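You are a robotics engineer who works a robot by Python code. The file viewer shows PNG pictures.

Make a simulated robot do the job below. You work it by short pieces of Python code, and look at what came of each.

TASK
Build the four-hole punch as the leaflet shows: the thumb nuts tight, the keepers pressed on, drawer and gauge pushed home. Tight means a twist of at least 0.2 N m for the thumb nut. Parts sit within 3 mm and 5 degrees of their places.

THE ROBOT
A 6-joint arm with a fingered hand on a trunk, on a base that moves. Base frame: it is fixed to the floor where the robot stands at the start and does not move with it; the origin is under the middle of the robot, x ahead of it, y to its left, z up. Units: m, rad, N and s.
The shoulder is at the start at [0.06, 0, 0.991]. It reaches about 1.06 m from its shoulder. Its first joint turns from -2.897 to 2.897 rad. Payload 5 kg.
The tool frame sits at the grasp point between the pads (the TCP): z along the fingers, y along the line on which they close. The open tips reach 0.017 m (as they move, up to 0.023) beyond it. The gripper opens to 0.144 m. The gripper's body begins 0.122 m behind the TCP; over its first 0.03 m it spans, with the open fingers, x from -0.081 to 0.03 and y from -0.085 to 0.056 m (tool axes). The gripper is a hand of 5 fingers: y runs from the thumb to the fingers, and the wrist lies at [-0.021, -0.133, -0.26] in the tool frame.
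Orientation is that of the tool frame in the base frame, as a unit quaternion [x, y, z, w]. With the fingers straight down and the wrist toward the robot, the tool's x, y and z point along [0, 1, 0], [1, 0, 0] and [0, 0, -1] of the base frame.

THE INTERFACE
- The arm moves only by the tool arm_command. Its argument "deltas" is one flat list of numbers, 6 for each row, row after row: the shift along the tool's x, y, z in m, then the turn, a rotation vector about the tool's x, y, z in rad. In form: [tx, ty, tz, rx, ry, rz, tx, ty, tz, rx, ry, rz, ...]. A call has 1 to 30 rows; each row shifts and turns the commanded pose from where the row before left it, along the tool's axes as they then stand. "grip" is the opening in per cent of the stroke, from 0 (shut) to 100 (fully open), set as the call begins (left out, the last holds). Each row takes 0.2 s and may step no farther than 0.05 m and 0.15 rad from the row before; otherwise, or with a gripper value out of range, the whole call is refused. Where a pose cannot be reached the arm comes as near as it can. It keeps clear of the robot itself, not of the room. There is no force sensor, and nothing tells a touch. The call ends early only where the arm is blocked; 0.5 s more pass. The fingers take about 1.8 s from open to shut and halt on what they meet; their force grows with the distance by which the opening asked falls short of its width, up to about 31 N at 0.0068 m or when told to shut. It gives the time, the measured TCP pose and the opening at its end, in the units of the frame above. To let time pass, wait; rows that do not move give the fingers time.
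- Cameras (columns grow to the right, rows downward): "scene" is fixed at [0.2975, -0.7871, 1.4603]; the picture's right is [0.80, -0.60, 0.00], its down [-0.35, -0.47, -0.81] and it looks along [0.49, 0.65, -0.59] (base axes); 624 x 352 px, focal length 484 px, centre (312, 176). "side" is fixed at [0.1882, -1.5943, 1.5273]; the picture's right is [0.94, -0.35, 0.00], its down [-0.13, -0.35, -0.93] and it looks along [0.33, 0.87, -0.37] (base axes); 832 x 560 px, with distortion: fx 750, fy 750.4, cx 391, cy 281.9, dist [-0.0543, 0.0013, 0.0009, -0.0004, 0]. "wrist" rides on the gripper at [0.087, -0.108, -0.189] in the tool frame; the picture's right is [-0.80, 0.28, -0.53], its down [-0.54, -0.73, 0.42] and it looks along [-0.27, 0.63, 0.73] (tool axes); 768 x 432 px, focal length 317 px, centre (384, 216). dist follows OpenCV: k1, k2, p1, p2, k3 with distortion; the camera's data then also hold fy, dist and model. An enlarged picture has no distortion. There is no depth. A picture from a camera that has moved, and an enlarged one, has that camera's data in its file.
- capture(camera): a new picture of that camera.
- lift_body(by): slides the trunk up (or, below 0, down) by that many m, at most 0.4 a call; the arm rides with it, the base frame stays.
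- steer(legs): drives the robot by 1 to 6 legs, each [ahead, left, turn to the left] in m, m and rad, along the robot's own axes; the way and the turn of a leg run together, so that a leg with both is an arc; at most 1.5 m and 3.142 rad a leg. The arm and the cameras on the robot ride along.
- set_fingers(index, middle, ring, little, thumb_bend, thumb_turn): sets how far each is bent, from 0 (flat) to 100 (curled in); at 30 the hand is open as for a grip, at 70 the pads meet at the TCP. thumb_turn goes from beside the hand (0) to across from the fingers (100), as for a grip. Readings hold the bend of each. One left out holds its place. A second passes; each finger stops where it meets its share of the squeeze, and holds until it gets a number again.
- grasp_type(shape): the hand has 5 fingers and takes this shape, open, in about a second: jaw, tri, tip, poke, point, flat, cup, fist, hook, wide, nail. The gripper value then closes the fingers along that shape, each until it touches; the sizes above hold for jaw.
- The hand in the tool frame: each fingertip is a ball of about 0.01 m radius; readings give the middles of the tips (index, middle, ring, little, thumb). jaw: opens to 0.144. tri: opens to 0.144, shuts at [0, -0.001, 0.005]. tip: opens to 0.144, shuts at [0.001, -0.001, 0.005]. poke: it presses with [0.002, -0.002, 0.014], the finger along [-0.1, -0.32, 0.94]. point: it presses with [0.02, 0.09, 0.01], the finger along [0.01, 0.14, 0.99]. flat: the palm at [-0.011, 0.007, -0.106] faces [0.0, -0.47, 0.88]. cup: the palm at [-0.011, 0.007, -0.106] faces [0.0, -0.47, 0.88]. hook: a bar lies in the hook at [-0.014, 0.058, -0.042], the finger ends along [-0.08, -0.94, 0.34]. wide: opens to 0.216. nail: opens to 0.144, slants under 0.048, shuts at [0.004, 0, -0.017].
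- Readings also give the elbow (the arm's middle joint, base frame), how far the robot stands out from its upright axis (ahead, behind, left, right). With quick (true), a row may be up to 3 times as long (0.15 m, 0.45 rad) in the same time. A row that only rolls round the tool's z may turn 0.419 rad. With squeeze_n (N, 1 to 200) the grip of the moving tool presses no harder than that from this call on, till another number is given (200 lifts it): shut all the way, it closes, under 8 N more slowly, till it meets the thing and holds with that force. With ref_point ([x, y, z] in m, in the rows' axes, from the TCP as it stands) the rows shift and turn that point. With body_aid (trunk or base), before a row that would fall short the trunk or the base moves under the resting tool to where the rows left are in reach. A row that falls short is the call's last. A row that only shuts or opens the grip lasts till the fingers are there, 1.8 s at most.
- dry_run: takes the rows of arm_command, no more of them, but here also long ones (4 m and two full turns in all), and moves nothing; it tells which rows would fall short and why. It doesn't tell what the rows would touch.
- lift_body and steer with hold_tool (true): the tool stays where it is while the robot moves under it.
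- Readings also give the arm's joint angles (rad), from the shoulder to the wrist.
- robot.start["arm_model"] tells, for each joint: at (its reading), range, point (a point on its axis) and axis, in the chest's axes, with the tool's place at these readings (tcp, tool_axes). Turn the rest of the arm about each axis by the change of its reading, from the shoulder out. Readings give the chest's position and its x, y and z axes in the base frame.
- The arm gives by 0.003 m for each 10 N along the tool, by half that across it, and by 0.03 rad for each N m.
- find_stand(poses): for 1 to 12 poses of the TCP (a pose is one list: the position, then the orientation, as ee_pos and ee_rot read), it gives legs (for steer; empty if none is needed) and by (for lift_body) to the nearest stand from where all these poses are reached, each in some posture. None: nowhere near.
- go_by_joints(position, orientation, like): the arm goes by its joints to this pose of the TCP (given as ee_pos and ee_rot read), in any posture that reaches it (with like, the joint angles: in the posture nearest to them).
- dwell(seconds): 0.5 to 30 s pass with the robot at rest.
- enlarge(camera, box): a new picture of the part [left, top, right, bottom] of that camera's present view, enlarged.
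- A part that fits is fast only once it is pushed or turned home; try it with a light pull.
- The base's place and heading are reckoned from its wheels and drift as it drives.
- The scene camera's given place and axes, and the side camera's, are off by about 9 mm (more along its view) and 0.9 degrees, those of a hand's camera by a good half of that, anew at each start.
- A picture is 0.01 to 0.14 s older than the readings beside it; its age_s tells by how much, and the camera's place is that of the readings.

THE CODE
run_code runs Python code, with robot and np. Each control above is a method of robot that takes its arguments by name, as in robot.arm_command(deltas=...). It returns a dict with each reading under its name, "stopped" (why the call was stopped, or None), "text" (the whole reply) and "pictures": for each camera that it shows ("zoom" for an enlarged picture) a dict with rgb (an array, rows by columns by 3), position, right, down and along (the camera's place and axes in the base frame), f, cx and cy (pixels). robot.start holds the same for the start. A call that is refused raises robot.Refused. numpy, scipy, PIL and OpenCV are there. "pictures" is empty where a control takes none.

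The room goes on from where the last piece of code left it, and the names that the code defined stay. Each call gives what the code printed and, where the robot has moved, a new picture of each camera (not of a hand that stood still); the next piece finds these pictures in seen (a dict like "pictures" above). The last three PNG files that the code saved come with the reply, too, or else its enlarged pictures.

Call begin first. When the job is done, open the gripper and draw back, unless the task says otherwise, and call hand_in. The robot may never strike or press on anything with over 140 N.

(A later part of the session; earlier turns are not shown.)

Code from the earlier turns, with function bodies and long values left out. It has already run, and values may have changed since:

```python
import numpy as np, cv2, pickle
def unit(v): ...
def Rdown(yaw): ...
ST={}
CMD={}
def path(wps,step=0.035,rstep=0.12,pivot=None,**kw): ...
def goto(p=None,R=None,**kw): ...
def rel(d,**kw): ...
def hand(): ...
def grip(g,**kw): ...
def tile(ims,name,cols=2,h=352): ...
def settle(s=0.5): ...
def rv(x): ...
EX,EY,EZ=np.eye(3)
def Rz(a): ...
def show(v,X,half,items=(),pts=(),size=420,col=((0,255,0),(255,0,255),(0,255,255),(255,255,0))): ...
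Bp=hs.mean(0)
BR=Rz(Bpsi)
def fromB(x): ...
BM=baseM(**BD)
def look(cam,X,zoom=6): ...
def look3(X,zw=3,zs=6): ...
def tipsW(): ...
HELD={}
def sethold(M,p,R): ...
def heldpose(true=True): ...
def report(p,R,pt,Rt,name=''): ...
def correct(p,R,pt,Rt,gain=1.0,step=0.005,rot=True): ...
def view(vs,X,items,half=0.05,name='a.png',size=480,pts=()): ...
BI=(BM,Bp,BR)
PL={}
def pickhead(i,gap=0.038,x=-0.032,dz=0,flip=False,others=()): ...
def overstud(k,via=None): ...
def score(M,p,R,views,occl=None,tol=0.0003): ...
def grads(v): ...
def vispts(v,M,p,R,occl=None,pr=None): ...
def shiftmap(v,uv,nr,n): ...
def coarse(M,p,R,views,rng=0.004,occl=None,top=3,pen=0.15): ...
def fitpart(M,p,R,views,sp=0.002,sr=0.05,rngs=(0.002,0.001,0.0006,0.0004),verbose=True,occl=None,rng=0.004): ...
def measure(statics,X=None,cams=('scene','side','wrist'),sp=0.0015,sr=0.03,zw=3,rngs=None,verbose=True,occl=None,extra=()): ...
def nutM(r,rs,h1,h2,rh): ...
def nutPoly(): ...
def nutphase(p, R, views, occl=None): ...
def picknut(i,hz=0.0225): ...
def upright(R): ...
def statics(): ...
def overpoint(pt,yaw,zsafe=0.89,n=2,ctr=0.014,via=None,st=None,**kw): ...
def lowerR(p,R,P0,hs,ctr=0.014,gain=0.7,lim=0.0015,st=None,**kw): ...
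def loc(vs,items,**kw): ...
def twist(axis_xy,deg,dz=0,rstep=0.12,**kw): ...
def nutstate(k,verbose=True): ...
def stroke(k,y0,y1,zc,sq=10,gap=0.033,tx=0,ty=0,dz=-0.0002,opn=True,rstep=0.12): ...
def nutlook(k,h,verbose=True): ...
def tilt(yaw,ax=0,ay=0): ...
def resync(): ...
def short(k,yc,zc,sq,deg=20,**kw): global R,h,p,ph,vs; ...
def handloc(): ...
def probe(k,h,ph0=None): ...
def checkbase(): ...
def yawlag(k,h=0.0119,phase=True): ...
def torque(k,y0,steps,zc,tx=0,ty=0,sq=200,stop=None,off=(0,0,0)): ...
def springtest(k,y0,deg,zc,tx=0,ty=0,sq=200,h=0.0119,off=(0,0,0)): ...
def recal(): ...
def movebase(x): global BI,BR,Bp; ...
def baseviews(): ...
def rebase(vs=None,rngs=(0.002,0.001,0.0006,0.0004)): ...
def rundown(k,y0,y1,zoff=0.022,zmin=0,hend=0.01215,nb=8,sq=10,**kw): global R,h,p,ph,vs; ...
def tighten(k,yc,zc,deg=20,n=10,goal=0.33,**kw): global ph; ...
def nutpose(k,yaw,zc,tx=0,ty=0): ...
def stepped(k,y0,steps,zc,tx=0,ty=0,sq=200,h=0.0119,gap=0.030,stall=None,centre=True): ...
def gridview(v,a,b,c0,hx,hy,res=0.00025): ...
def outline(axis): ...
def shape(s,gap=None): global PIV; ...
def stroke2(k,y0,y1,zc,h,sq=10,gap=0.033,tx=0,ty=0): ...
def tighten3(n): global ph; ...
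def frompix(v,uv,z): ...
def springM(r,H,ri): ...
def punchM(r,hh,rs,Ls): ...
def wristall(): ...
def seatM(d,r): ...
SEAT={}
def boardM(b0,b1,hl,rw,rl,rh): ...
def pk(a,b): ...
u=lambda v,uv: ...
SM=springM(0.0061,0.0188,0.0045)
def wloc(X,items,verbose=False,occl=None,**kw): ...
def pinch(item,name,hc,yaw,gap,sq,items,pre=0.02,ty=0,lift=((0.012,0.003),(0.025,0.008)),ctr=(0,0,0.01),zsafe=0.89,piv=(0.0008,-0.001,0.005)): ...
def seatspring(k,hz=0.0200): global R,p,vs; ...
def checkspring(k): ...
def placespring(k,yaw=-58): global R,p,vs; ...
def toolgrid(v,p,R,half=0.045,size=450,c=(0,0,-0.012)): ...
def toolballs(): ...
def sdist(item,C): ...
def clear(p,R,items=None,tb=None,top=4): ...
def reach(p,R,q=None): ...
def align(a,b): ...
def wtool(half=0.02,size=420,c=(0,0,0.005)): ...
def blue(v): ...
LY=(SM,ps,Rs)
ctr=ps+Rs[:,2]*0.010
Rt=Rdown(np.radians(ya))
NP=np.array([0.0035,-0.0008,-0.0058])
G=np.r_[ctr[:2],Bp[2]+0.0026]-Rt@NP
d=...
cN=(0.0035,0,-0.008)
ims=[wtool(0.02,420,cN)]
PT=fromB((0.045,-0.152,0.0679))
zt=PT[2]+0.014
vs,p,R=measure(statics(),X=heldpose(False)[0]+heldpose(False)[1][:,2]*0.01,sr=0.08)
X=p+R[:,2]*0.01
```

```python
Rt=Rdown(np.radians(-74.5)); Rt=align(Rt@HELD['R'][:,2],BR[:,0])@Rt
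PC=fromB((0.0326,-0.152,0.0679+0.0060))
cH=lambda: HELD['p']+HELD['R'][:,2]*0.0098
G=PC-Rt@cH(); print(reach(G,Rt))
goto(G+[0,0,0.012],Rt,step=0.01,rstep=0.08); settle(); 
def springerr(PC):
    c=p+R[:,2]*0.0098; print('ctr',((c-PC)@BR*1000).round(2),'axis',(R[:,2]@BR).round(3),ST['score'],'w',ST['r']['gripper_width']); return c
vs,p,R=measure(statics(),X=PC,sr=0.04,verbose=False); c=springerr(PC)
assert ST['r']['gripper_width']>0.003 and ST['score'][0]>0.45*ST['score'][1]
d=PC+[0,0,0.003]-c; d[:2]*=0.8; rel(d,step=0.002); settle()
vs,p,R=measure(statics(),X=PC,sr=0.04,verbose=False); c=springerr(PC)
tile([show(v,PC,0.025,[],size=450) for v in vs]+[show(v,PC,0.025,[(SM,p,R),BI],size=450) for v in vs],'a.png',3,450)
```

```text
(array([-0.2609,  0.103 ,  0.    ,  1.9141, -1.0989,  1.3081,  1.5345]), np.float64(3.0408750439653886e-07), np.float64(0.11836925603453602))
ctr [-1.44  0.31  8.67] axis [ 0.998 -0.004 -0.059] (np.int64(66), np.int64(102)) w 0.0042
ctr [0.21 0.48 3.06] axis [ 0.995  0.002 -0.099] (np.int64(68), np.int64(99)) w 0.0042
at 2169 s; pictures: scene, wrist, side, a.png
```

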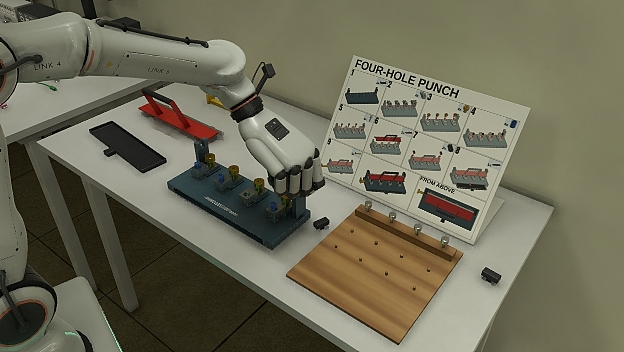

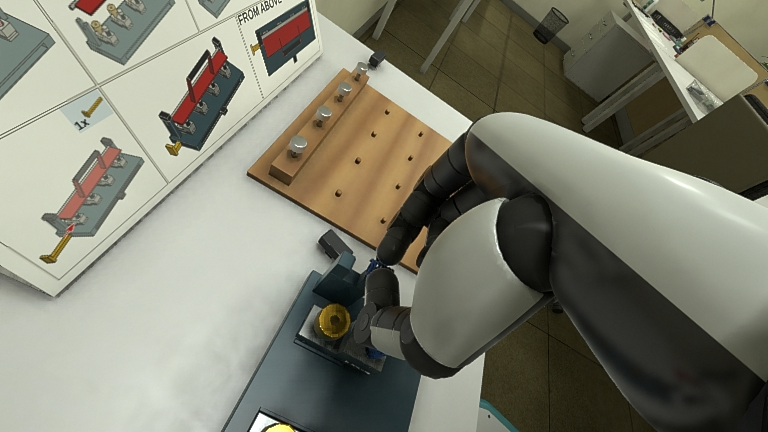

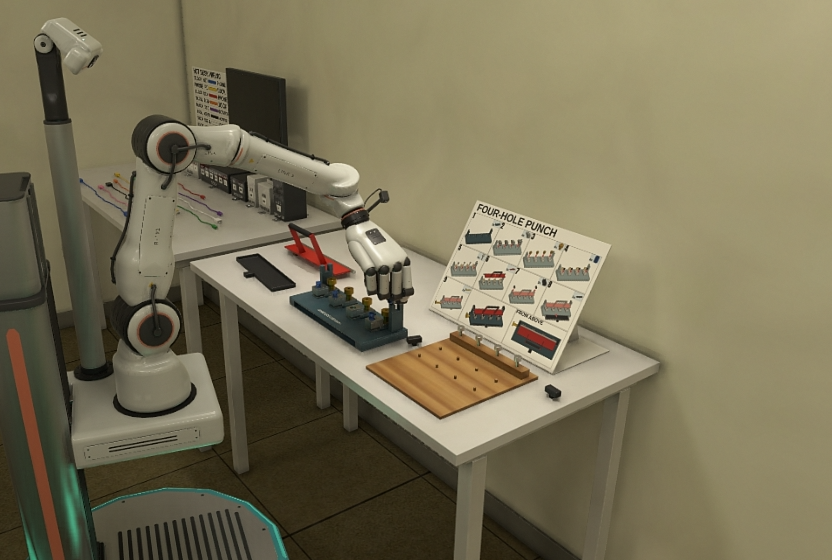

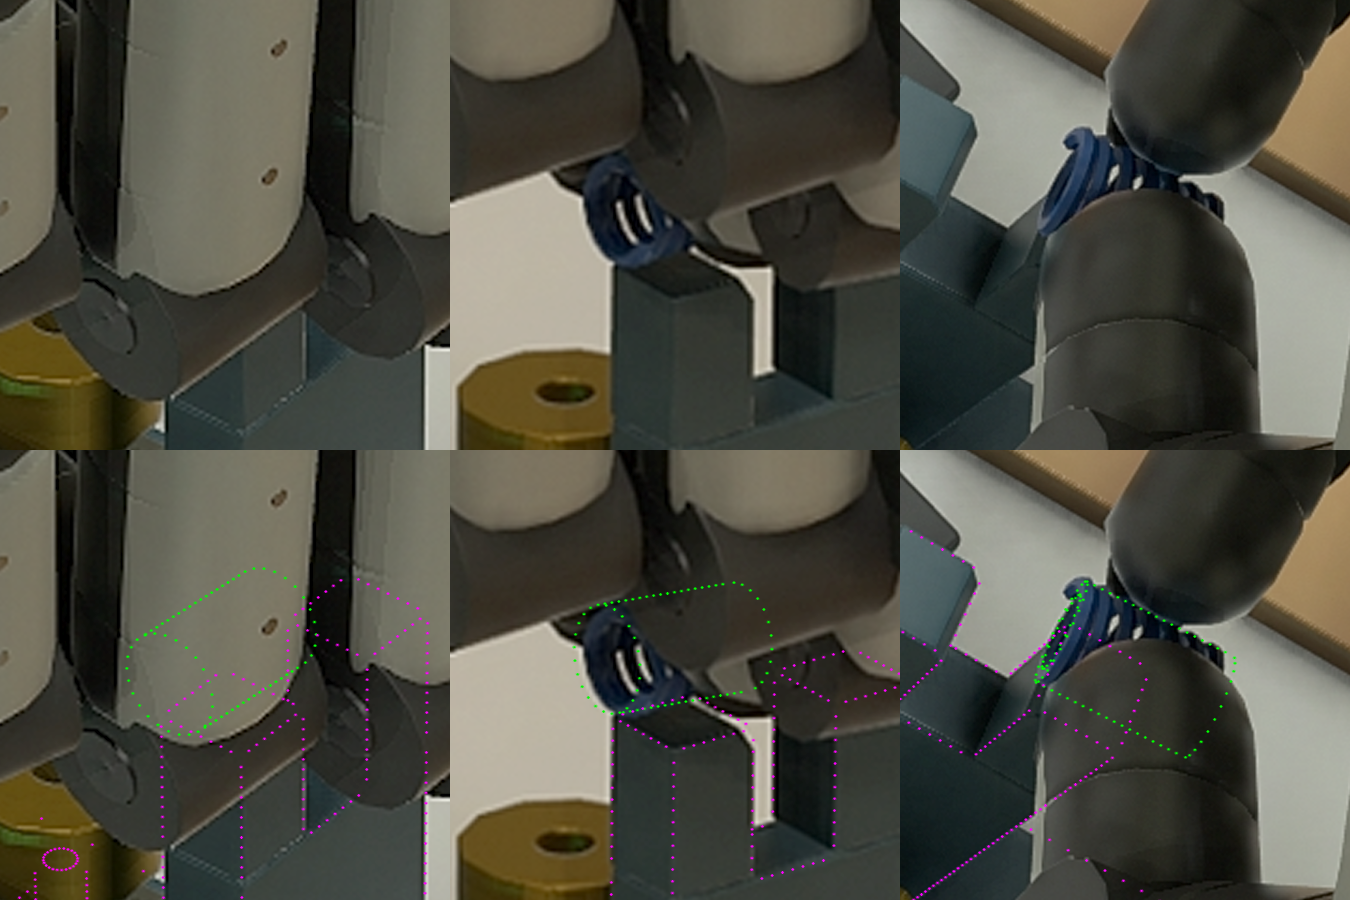

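```python
d=PC+[0,0,0.0]-c; d[:2]*=0.5; rel(d,step=0.001); settle()
vs,p,R=measure(statics(),X=PC,sr=0.03,verbose=False); c=springerr(PC)
ims=[show(v,PC,0.02,[],size=400) for v in vs[1:]]
if (c-PC)[2]>0.0006:
    rel([0,0,-(c-PC)[2]],step=0.001); settle(); vs,p,R=measure(statics(),X=PC,sr=0.03,verbose=False); c=springerr(PC)
ims+=[show(v,PC,0.02,[],size=400) for v in vs[1:]]
tile(ims,'a.png',2,400)
```

```text
ctr [-1.01 -0.08  0.03] axis [ 0.995  0.001 -0.099] (np.int64(65), np.int64(99)) w 0.0042
at 2171 s; pictures: scene, wrist, side, a.png
```

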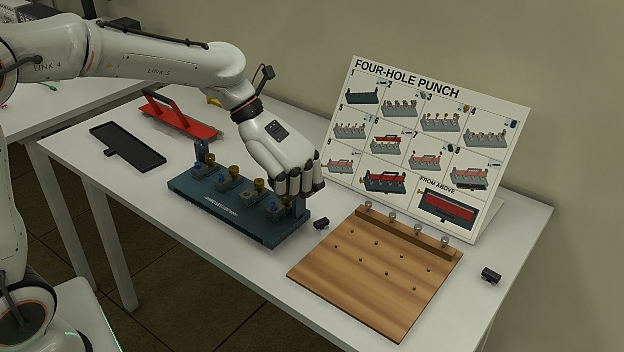

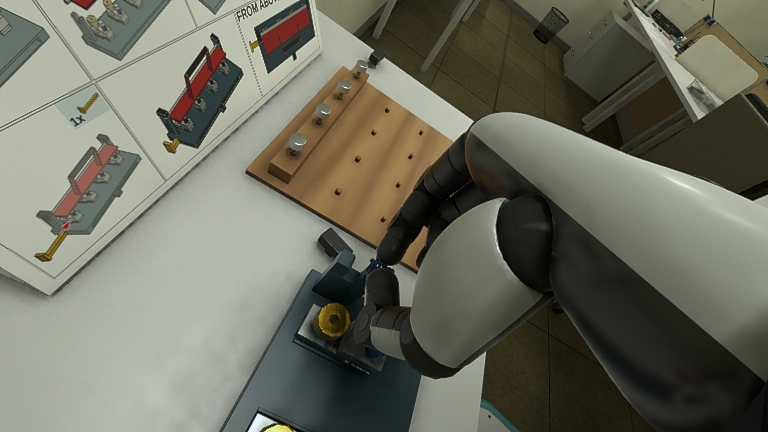

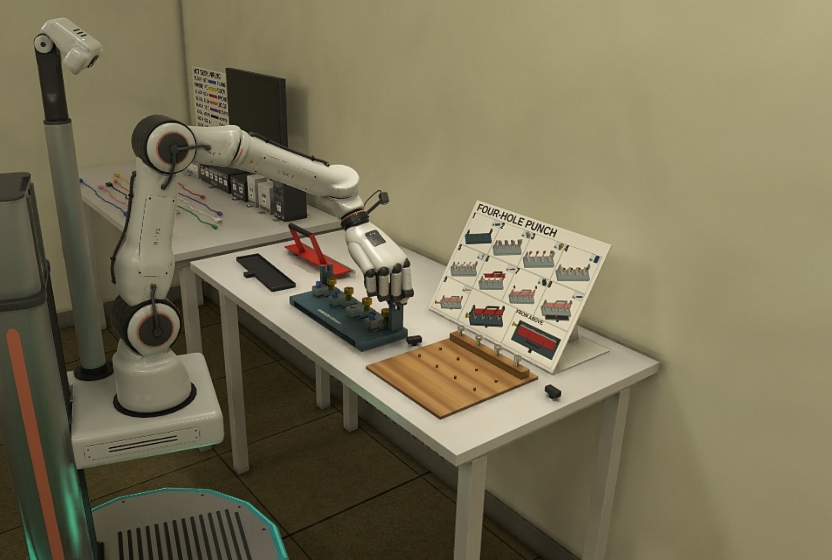

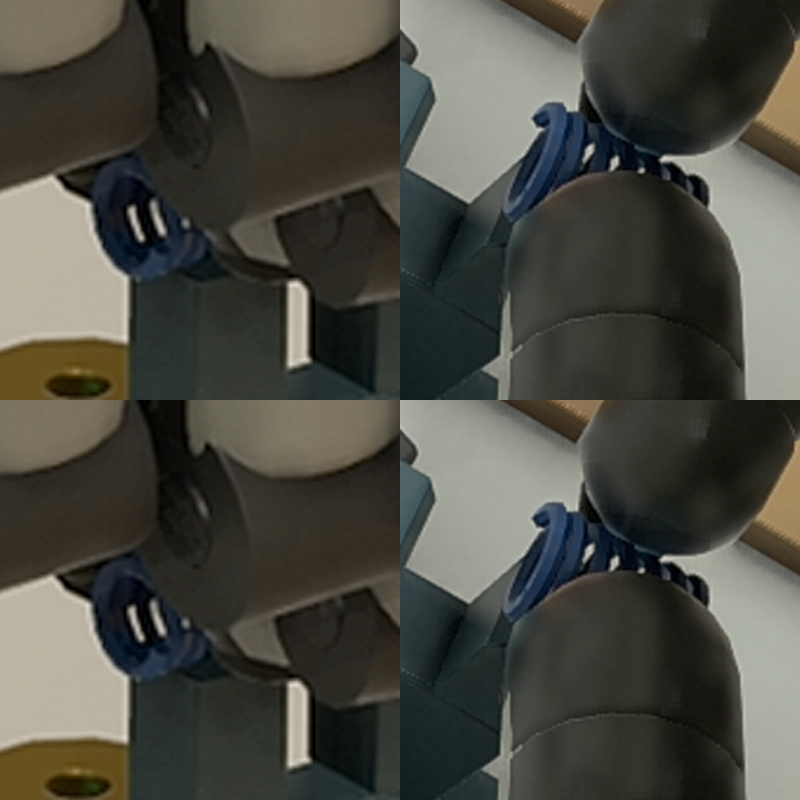

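```python
rel(BR@np.array([0.0010,0,-0.0003]),step=0.001); settle()
grip(0.0100/0.144*100); settle(); hand()
vs=look3(PC,zw=5); ims=[show(v,PC,0.02,[],size=400) for v in vs[1:]]
tile(ims,'a.png',2,400)
```

```text
w 0.0094 bend [73.0, 93.0, 95.0, 96.0, 53.0, 100.0] idx [0.0051, 0.0156, -0.0144] mid [-0.0134, -0.0047, -0.0668] th [0.0039, -0.0174, -0.017]
at 2174 s; pictures: scene, wrist, side, a.png
```

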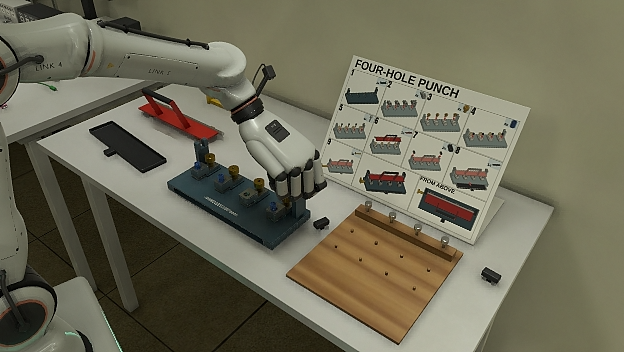

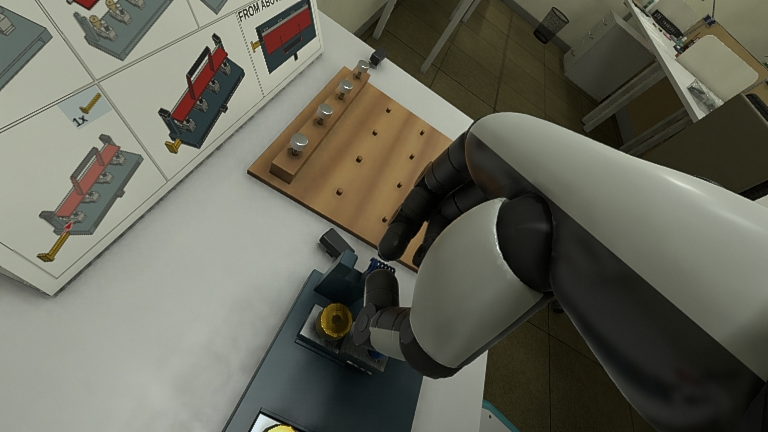

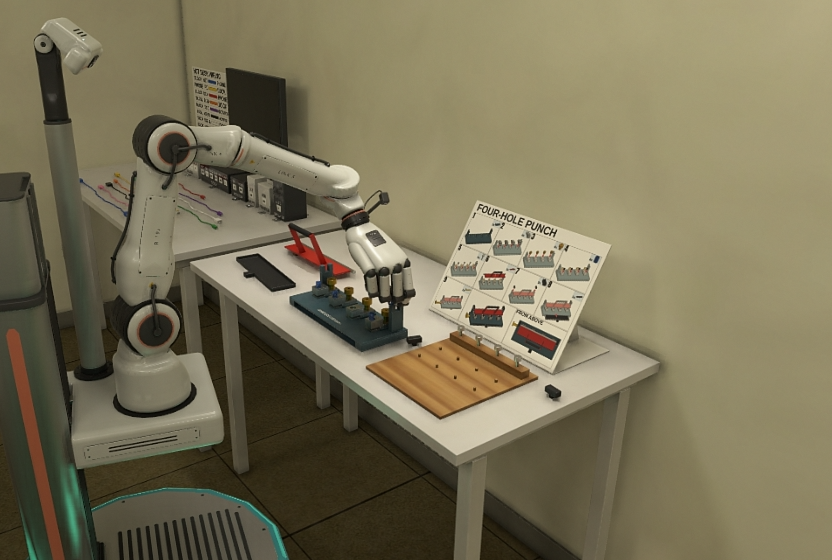

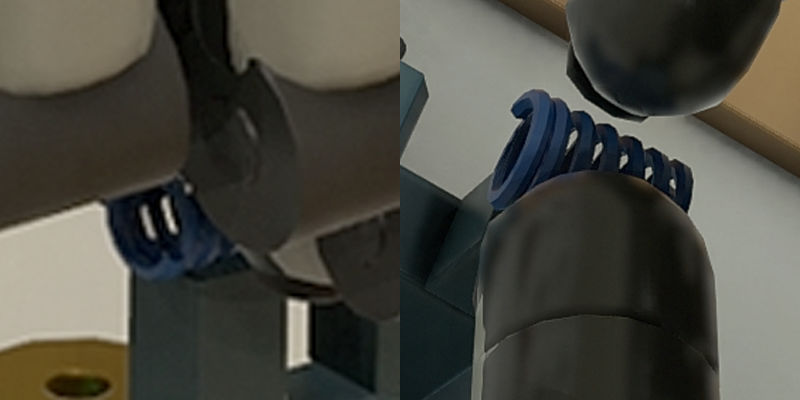

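```python
grip(0.022/0.144*100); settle(); rel([0,0,0.012],step=0.003); rel([0,0,0.045],step=0.015)
goto(np.r_[(PC+BR@np.array([0,-0.03,0]))[:2],0.905],-10); shape('tip',0.024)
ex=wloc(PC,statics(),verbose=True); vs=look3(PC,zw=6); vs[2]['d']=ex[0]['d']
R_=BR@rv([0,np.pi/2,0]); ps,Rs=fitpart(SM,PC-R_[:,2]*0.01,R_,vs,sp=0.002,sr=0.06,rng=0.003,occl=statics()); LY=(SM,ps,Rs)
print((ps+Rs[:,2]*0.01-PC)@BR*1000,Rs[:,2]@BR)
view(vs,PC,[LY],0.022,size=450)
```

```text
loc d [-0.04 -0.35 -0.32] [-0.02  0.02  0.04] 812/1077
 fit 179/219
[ 1.1814 -0.9917  0.4121] [0.9986 0.0526 0.0011]
at 2184 s; pictures: scene, wrist, side, a.png
```

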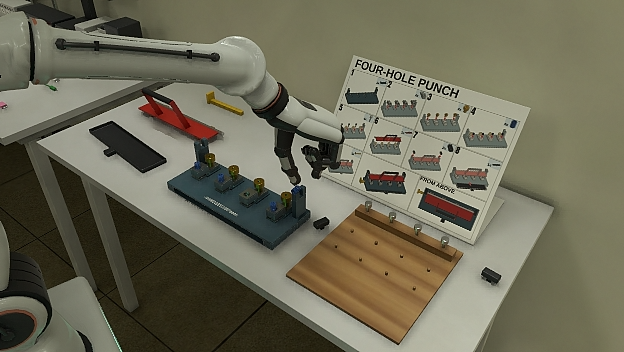

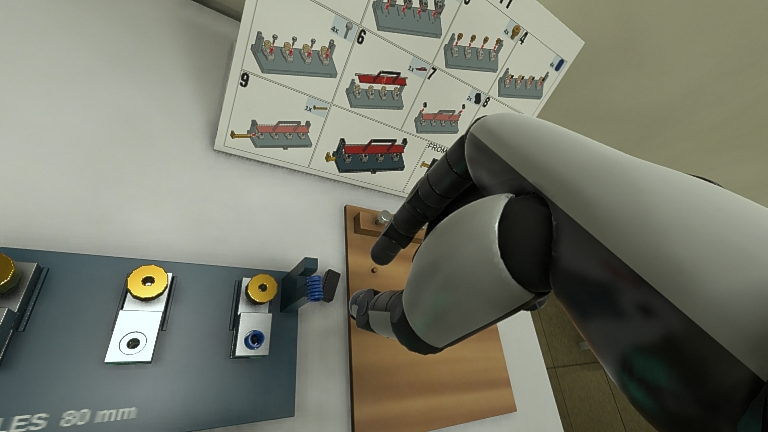

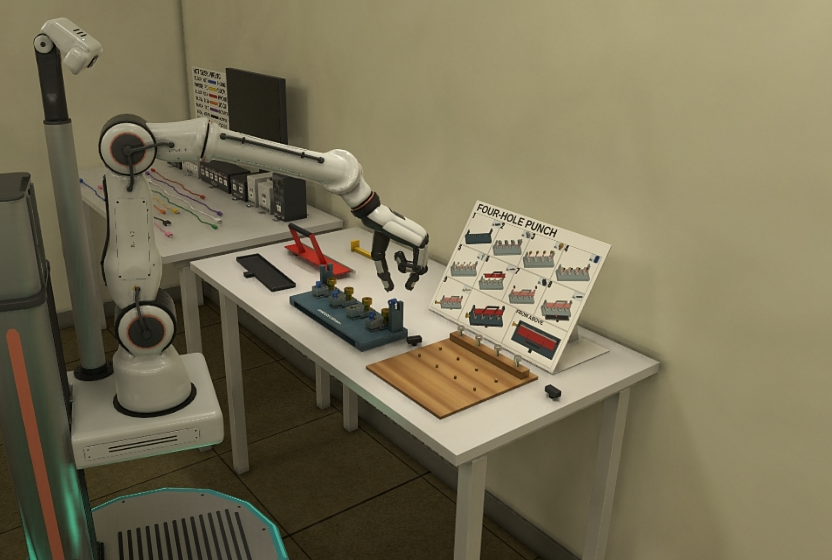

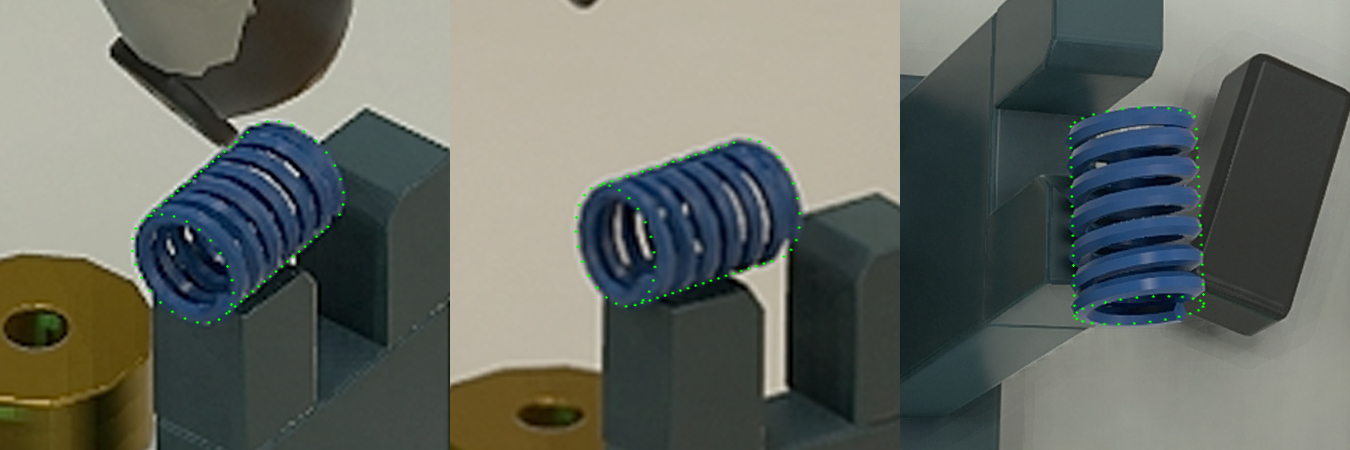

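```python
ya=np.degrees(np.arctan2(Rs[1,2],Rs[0,2]))-90
piv=np.array([0.0010,-0.0005,0.0048]); Rt=tilt(ya+1.5,0,44)
GC=ps+Rs[:,2]*0.0056+BR[:,1]*0.0007; GC[2]-=0.0002; G=GC-Rt@piv
print(ya,reach(G,Rt),clear(G,Rt))
goto(np.r_[G[:2],0.895],ya); goto(np.r_[G[:2],0.89],Rt); goto(G+[0,0,0.02],step=0.008)
ex=wloc(G,statics(),verbose=True,occl=[LY]); d=G-ST['tp']; print(d@BR*1000)
d[:2]*=0.7; rel(d+[0,0,0.003],step=0.004)
for k in range(4):
    ex=wloc(G,statics(),occl=[LY]); d=G-ST['tp']; print('at',(-d@BR*1000).round(2))
    if np.abs(d).max()<0.0005 or k==3: break
    rel(d*0.8,step=0.002)
hand(); T=tipsW()[[0,4]]+ST['tp']-ST['p']; print((T-GC)@BR*1000)
vs=look3(GC,zw=5); vs[2]['d']=ex[0]['d']
tile([show(v,GC,0.035,[LY],size=450,pts=T) for v in vs],'a.png',3,450)
```

```text
-71.54086109076479 (array([-0.2144, -0.2294,  0.    ,  2.4579, -1.6039,  0.6438,  2.7083]), np.float64(1.5266402188307264e-06), np.float64(0.06177585574475198)) [(6.1, 'base', (1, 22, 6)), (22.7, 'nut3', (-1, -24, 4)), (27.8, 'spring3', (-1, -24, 4)), (35.5, 'head3', (-1, -24, 4))]
 loc d [-0.81 -0.15  0.24] [ 0.03 -0.01 -0.03] 115/132
[  1.6749   0.2421 -16.6886]
at [-1.    0.01  3.21]
at [ 0.51 -0.12  0.15]
at [ 0.11 -0.45 -0.23]
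w 0.0221 bend [62.0, 93.0, 95.0, 96.0, 63.0, 100.0] idx [0.0008, 0.0218, 0.0065] mid [-0.0134, -0.0047, -0.0668] th [-0.0007, -0.0235, 0.0041]
[[  3.0345 -22.5468  -1.6114]
 [ -3.54    22.3566  -0.8637]]
at 2194 s; pictures: scene, wrist, side, a.png
```

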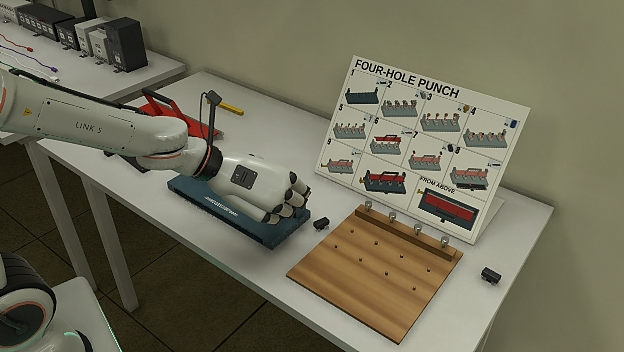

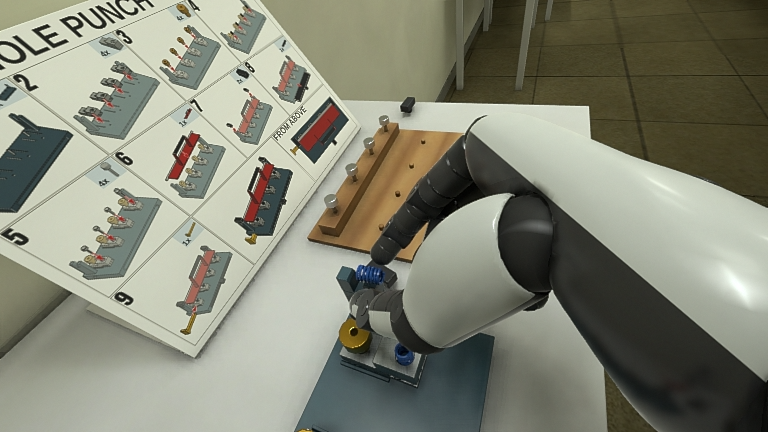

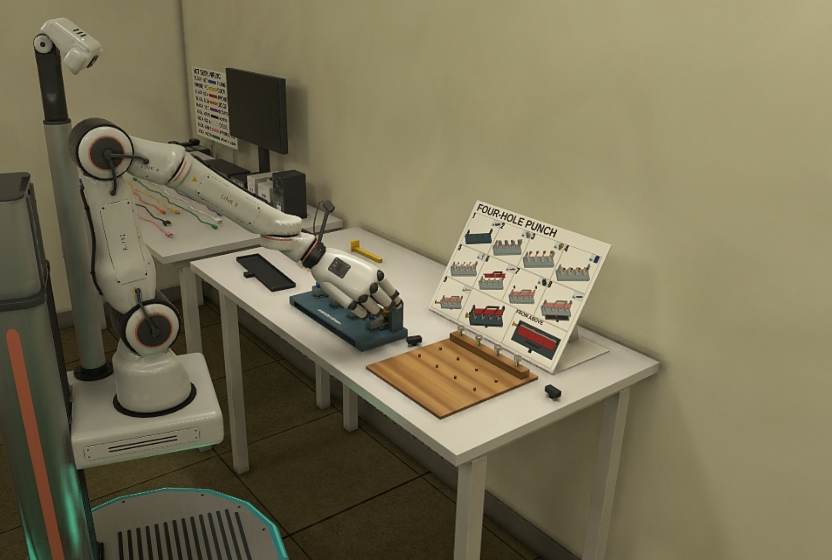

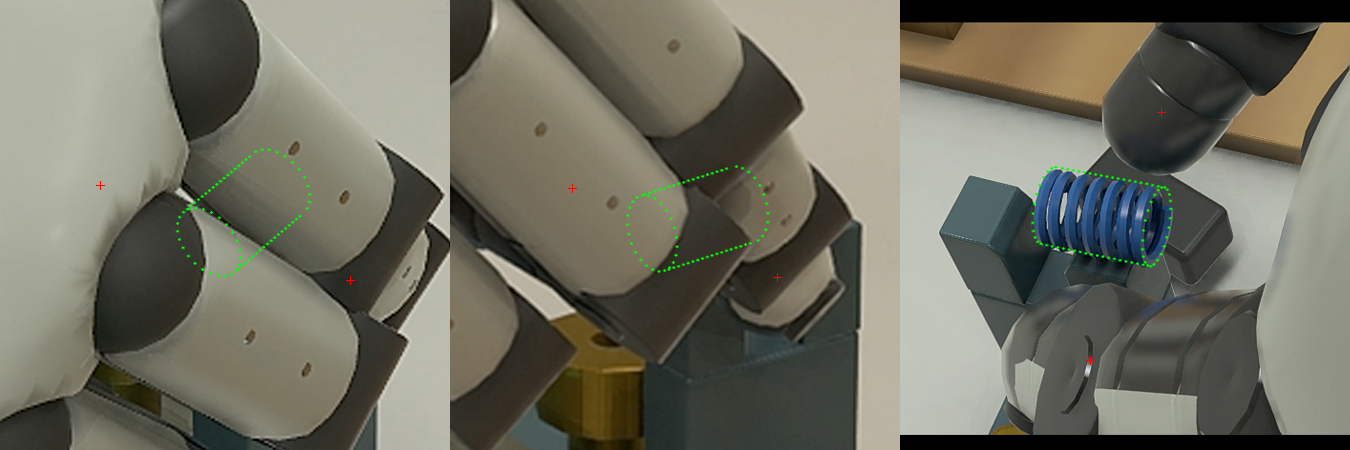

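```python
rel(BR@np.array([0,0.0003,0.0005]),step=0.001); settle()
grip(0,squeeze_n=3); ex=wloc(G,statics(),occl=[LY]); hand(); T=tipsW()[[0,4]]+ST['tp']-ST['p']; print((T-GC)@BR*1000)
ims=[wtool()]
sethold(SM,ps+Rs[:,2]*0.02,Rs@rv([0,np.pi,0])); print(HELD['p']*1000,HELD['R'][:,2])
if ST['r']['gripper_width']>0.005:
    rel([0,0,0.003],step=0.001); settle(); hand(); ims.append(wtool())
    settle(1.5); hand(); ims.append(wtool())
tile(ims,'a.png',3,420)
```

```text
w 0.0065 bend [67.0, 97.0, 98.0, 99.0, 67.0, 100.0] idx [0.0009, 0.0119, 0.0058] mid [-0.0117, -0.0055, -0.0747] th [0.0001, -0.0171, 0.0042]
[[  2.1171 -12.3506  -0.3781]
 [ -2.0168  16.4012   0.288 ]]
[10.8173  0.5659 14.6215] [-0.7191 -0.0318 -0.6942]
w 0.0065 bend [67.0, 97.0, 98.0, 99.0, 67.0, 100.0] idx [0.0009, 0.0119, 0.0058] mid [-0.0117, -0.0055, -0.0747] th [0.0001, -0.0171, 0.0042]
w 0.0065 bend [67.0, 97.0, 98.0, 99.0, 67.0, 100.0] idx [0.0009, 0.0119, 0.0058] mid [-0.0117, -0.0055, -0.0747] th [0.0001, -0.0171, 0.0042]
at 2199 s; pictures: scene, wrist, side, a.png
```

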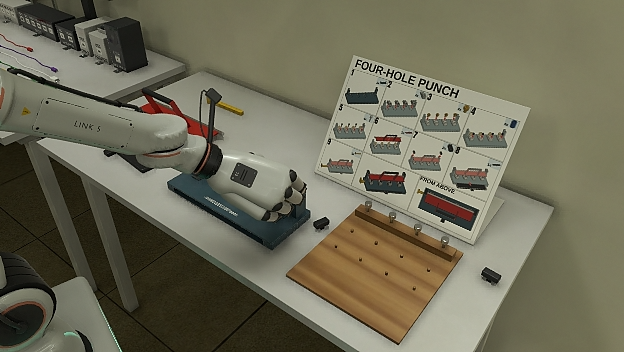

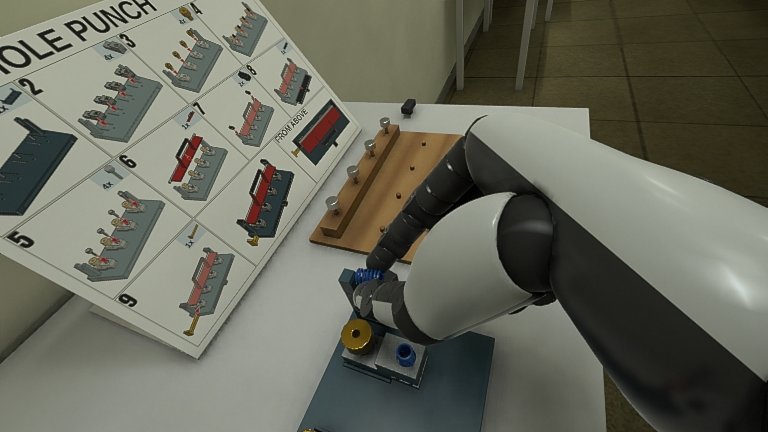

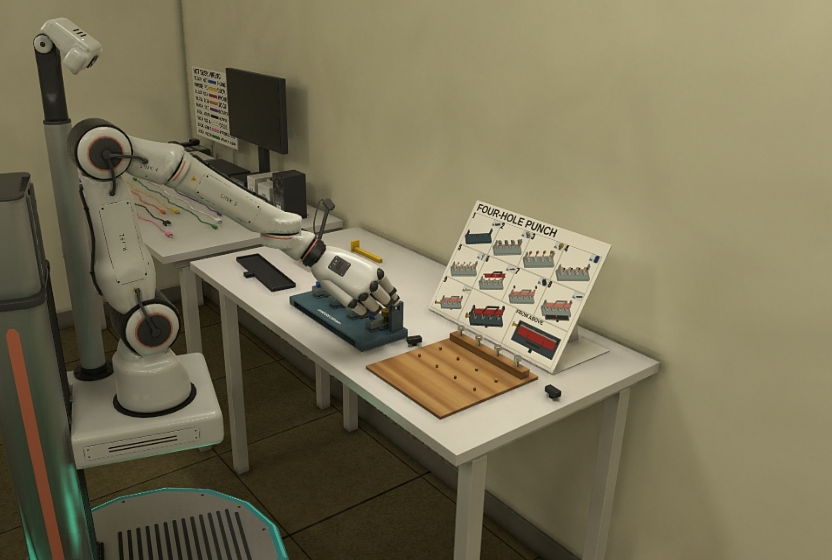

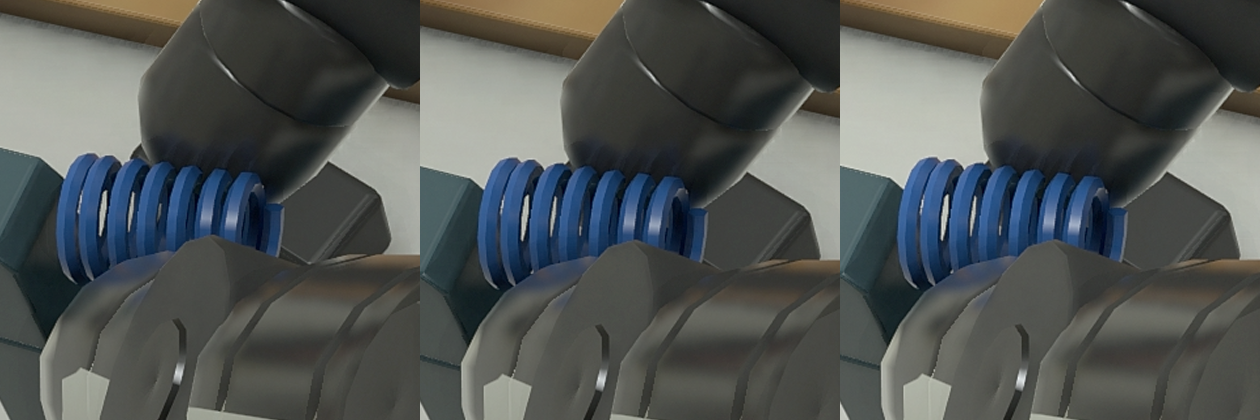

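```python
HELD['p'][1]=-0.0030; ax=HELD['R'][:,2]; pl2=unit([0.0008,0.029,0.0016]); HELD['R']=align(ax,ax-pl2*(ax@pl2))@HELD['R']
rel([0,0,0.012],step=0.004)
Rn=tilt(-48,0,-46); Rn=align(Rn@HELD['R'][:,2],EZ)@Rn
tp=SEAT[2]+[0,0,0.014]-Rn@HELD['p']; print(reach(tp,Rn),clear(tp,Rn),clear(tp-[0,0,0.017],Rn))
path([(np.r_[(SEAT[2]+BR@np.array([0.01,-0.02,0]))[:2],CMD['p'][2]],tilt(-60,0,5)),(tp+[0,0,0.012],Rn)],step=0.012,rstep=0.08)
goto(tp,step=0.006); settle(); hand(); assert ST['r']['gripper_width']>0.004
vs,p,R=measure(statics(),X=SEAT[2]+[0,0,0.02],sp=0.002,sr=0.1); report(p,R,SEAT[2],upright(R)); print(HELD['p']*1000)
if ST['score'][0]>0.5*ST['score'][1]:
    correct(p,R,SEAT[2]+[0,0,0.005],upright(R),gain=0.9,step=0.004); hand(); assert ST['r']['gripper_width']>0.004
    vs,p,R=measure(statics(),X=SEAT[2]+[0,0,0.01],sr=0.05); report(p,R,SEAT[2],upright(R)); print(HELD['p']*1000)
print((tipsW()[[0,4]]+ST['tp']-ST['p']-SEAT[2])@BR*1000)
tile([show(v,SEAT[2]+[0,0,0.012],0.025,[(SM,p,R),PL['head2']],size=450) for v in vs],'a.png',3,450)
```

```text
(array([-0.5786,  0.571 ,  0.    ,  1.4567, -1.5951,  2.2055,  0.4936]), np.float64(1.2559844728010157e-06), np.float64(0.09152466385759431)) [(16.3, 'nut2', (1, 19, -2)), (16.5, 'head2', (0, -17, 4)), (29.8, 'spring1', (0, -46, -38)), (33.4, 'base', (1, 15, 2))] [(-0.5, 'head2', (0, -17, 4)), (5.7, 'nut2', (1, 26, -9)), (15.7, 'spring1', (0, -46, -38)), (21.7, 'base', (1, 22, -5))]
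w 0.0065 bend [67.0, 97.0, 98.0, 99.0, 67.0, 100.0] idx [0.0009, 0.0119, 0.0058] mid [-0.0117, -0.0055, -0.0747] th [0.0001, -0.0171, 0.0042]
 loc d [-0.14  0.76  0.98] [ 0.19 -0.07 -0.09] 1896/2248
 fit 119/206
 off (back,left,up) mm [-3.3  -2.4  12.46] deg [-4.37  3.43  0.  ]
[ 8.9545 -1.5158 16.2314]
w 0.0065 bend [67.0, 97.0, 98.0, 99.0, 67.0, 100.0] idx [0.0009, 0.0119, 0.0058] mid [-0.0117, -0.0055, -0.0747] th [0.0001, -0.0171, 0.0042]
 loc d [-0.27  0.78  0.36] [ 0.15 -0.09 -0.07] 1724/2035
 fit 125/196
 off (back,left,up) mm [-0.29 -0.03  5.32] deg [ 0.38  0.51 -0.  ]
[ 9.2448 -1.7927 16.1402]
[[  6.284  -11.7827  18.8797]
 [ -6.3734  14.3463  20.0043]]
at 2208 s; pictures: scene, wrist, side, a.png
```

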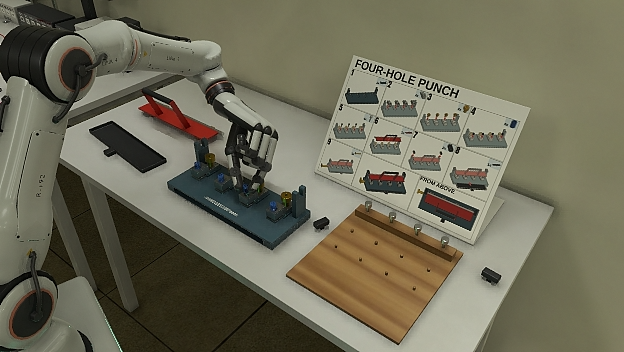

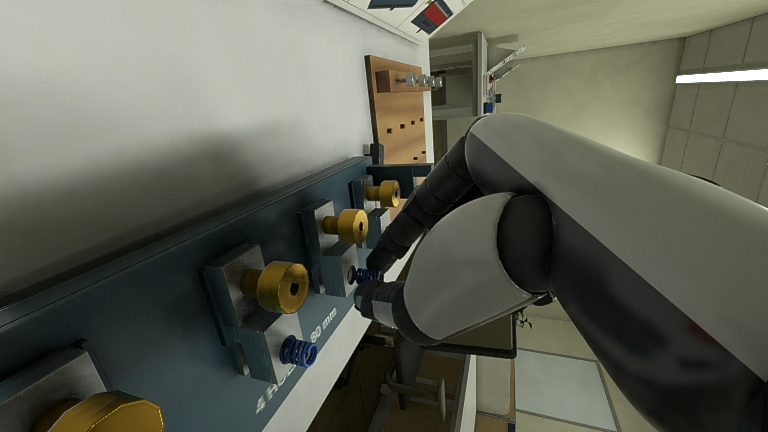

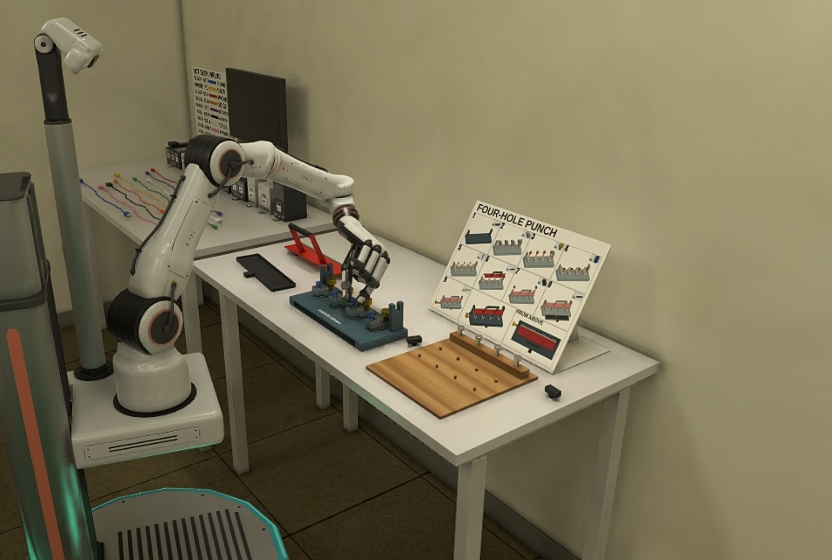

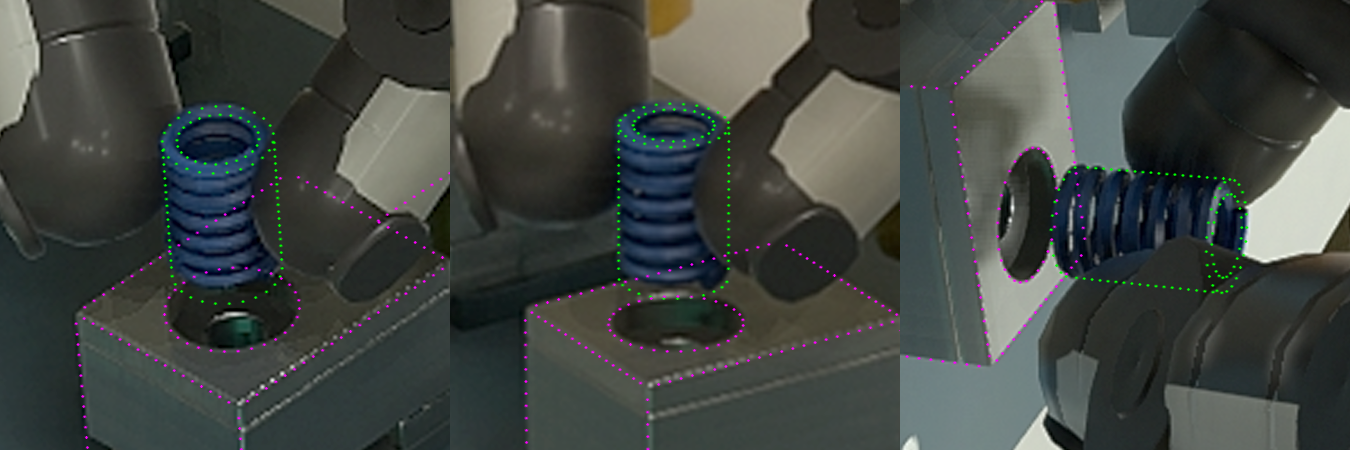

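```python
ims=[]
for h in (0.0012,-0.0026):
    d=SEAT[2]+[0,0,h]-p; d[:2]*=0.6; rel(d,step=0.002); settle(); assert ST['r']['gripper_width']>0.004
    vs,p,R=measure(statics(),X=SEAT[2]+[0,0,0.008],sr=0.03,verbose=False); report(p,R,SEAT[2],upright(R)); print(HELD['p']*1000,ST['score'])
    ims+=[show(v,SEAT[2]+[0,0,0.008],0.02,[],size=450) for v in vs]
    if np.linalg.norm((p-SEAT[2])[:2])>0.0012: break
print((tipsW()[[0,4]]+ST['tp']-ST['p']-SEAT[2])@BR*1000)
tile(ims,'a.png',3,450)
```

```text
off (back,left,up) mm [ 0.22 -0.27  1.03] deg [-0.16  0.86  0.  ]
[ 8.9766 -1.7707 16.3118] (np.int64(126), np.int64(205))
 off (back,left,up) mm [-0.44 -1.52 -0.27] deg [-1.19  0.27  0.  ]
[ 7.547  -1.2603 16.002 ] (np.int64(129), np.int64(207))
[[  6.9929 -12.2833  12.0498]
 [ -5.6728  13.512   13.4547]]
at 2211 s; pictures: scene, wrist, side, a.png
```

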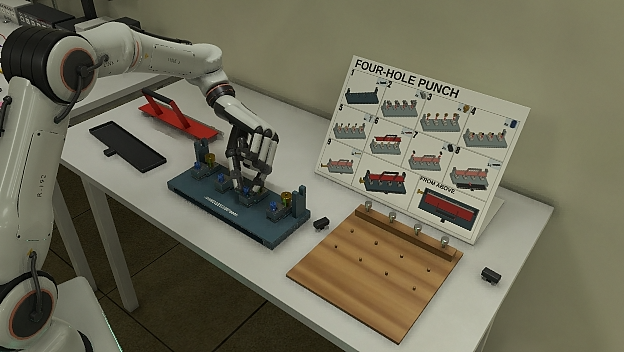

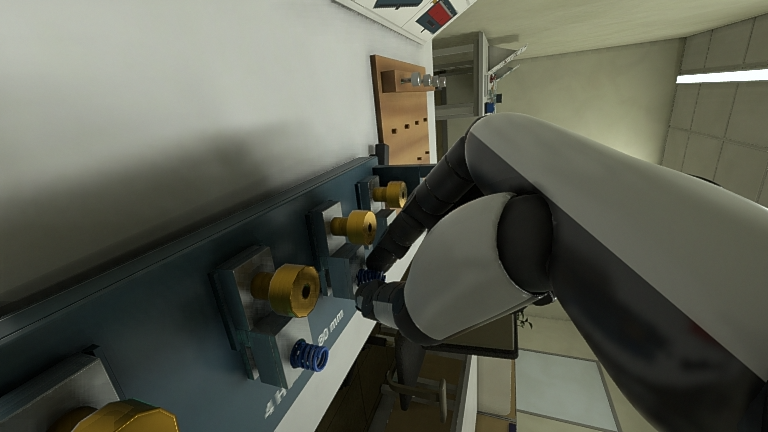

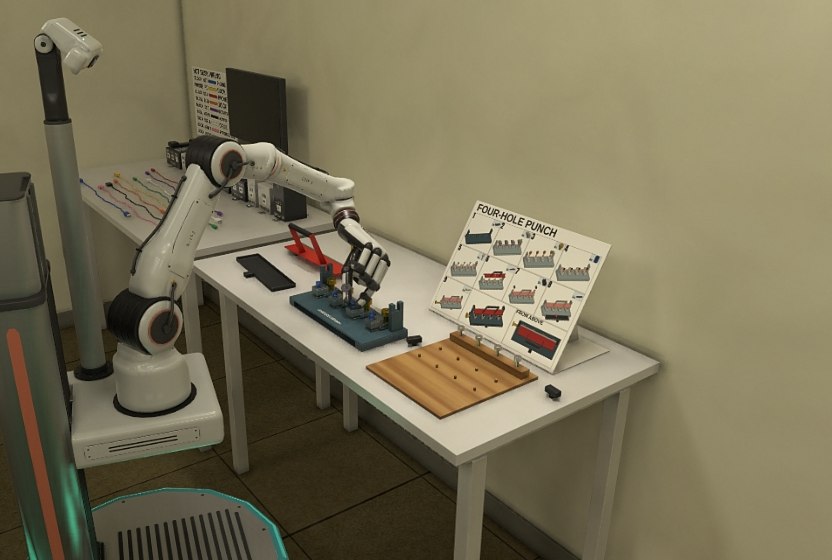

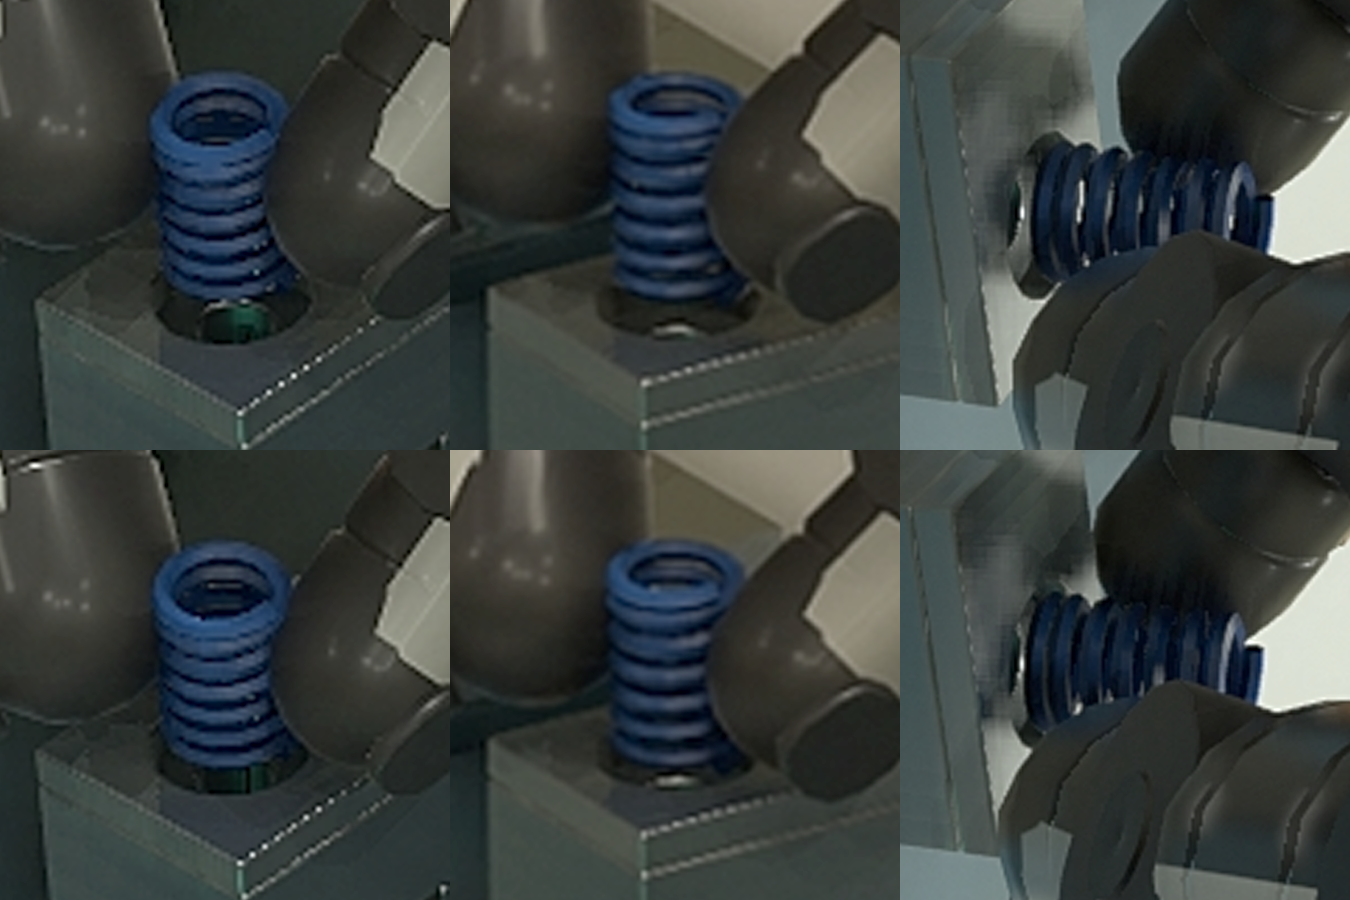

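```python
ims=[]
rel(BR@np.array([0.0003,0.0014,0.0004]),step=0.001); settle()
vs,p,R=measure(statics(),X=SEAT[2]+[0,0,0.008],sr=0.03,verbose=False); report(p,R,SEAT[2],upright(R)); print(HELD['p']*1000,ST['score'])
ims+=[show(v,SEAT[2]+[0,0,0.008],0.02,[],size=450) for v in vs]
if np.linalg.norm((p-SEAT[2])[:2])<0.001:
    d=SEAT[2]-p; d[:2]*=0.5; d[2]=-0.0024; rel(d,step=0.001); settle()
    vs,p,R=measure(statics(),X=SEAT[2]+[0,0,0.008],sr=0.03,verbose=False); report(p,R,SEAT[2],upright(R)); print(HELD['p']*1000,ST['score'])
    ims+=[show(v,SEAT[2]+[0,0,0.008],0.02,[],size=450) for v in vs]
print((tipsW()[[0,4]]+ST['tp']-ST['p']-SEAT[2])@BR*1000); hand()
tile(ims,'a.png',3,450)
```

```text
off (back,left,up) mm [0.37 0.71 0.24] deg [-0.25 -0.18 -0.  ]
[ 7.8391 -1.3695 15.5284] (np.int64(130), np.int64(218))
 off (back,left,up) mm [ 0.74  1.17 -0.28] deg [ 1.24  0.15 -0.  ]
[ 7.0977 -1.8562 13.3794] (np.int64(128), np.int64(216))
[[ 6.7765 -9.6897  8.9888]
 [-5.4364 14.1202 11.5396]]
w 0.007 bend [68.0, 97.0, 99.0, 99.0, 67.0, 100.0] idx [0.0015, 0.0107, 0.0063] mid [-0.0125, -0.004, -0.076] th [-0.0007, -0.016, 0.0041]
at 2213 s; pictures: scene, wrist, side, a.png
```

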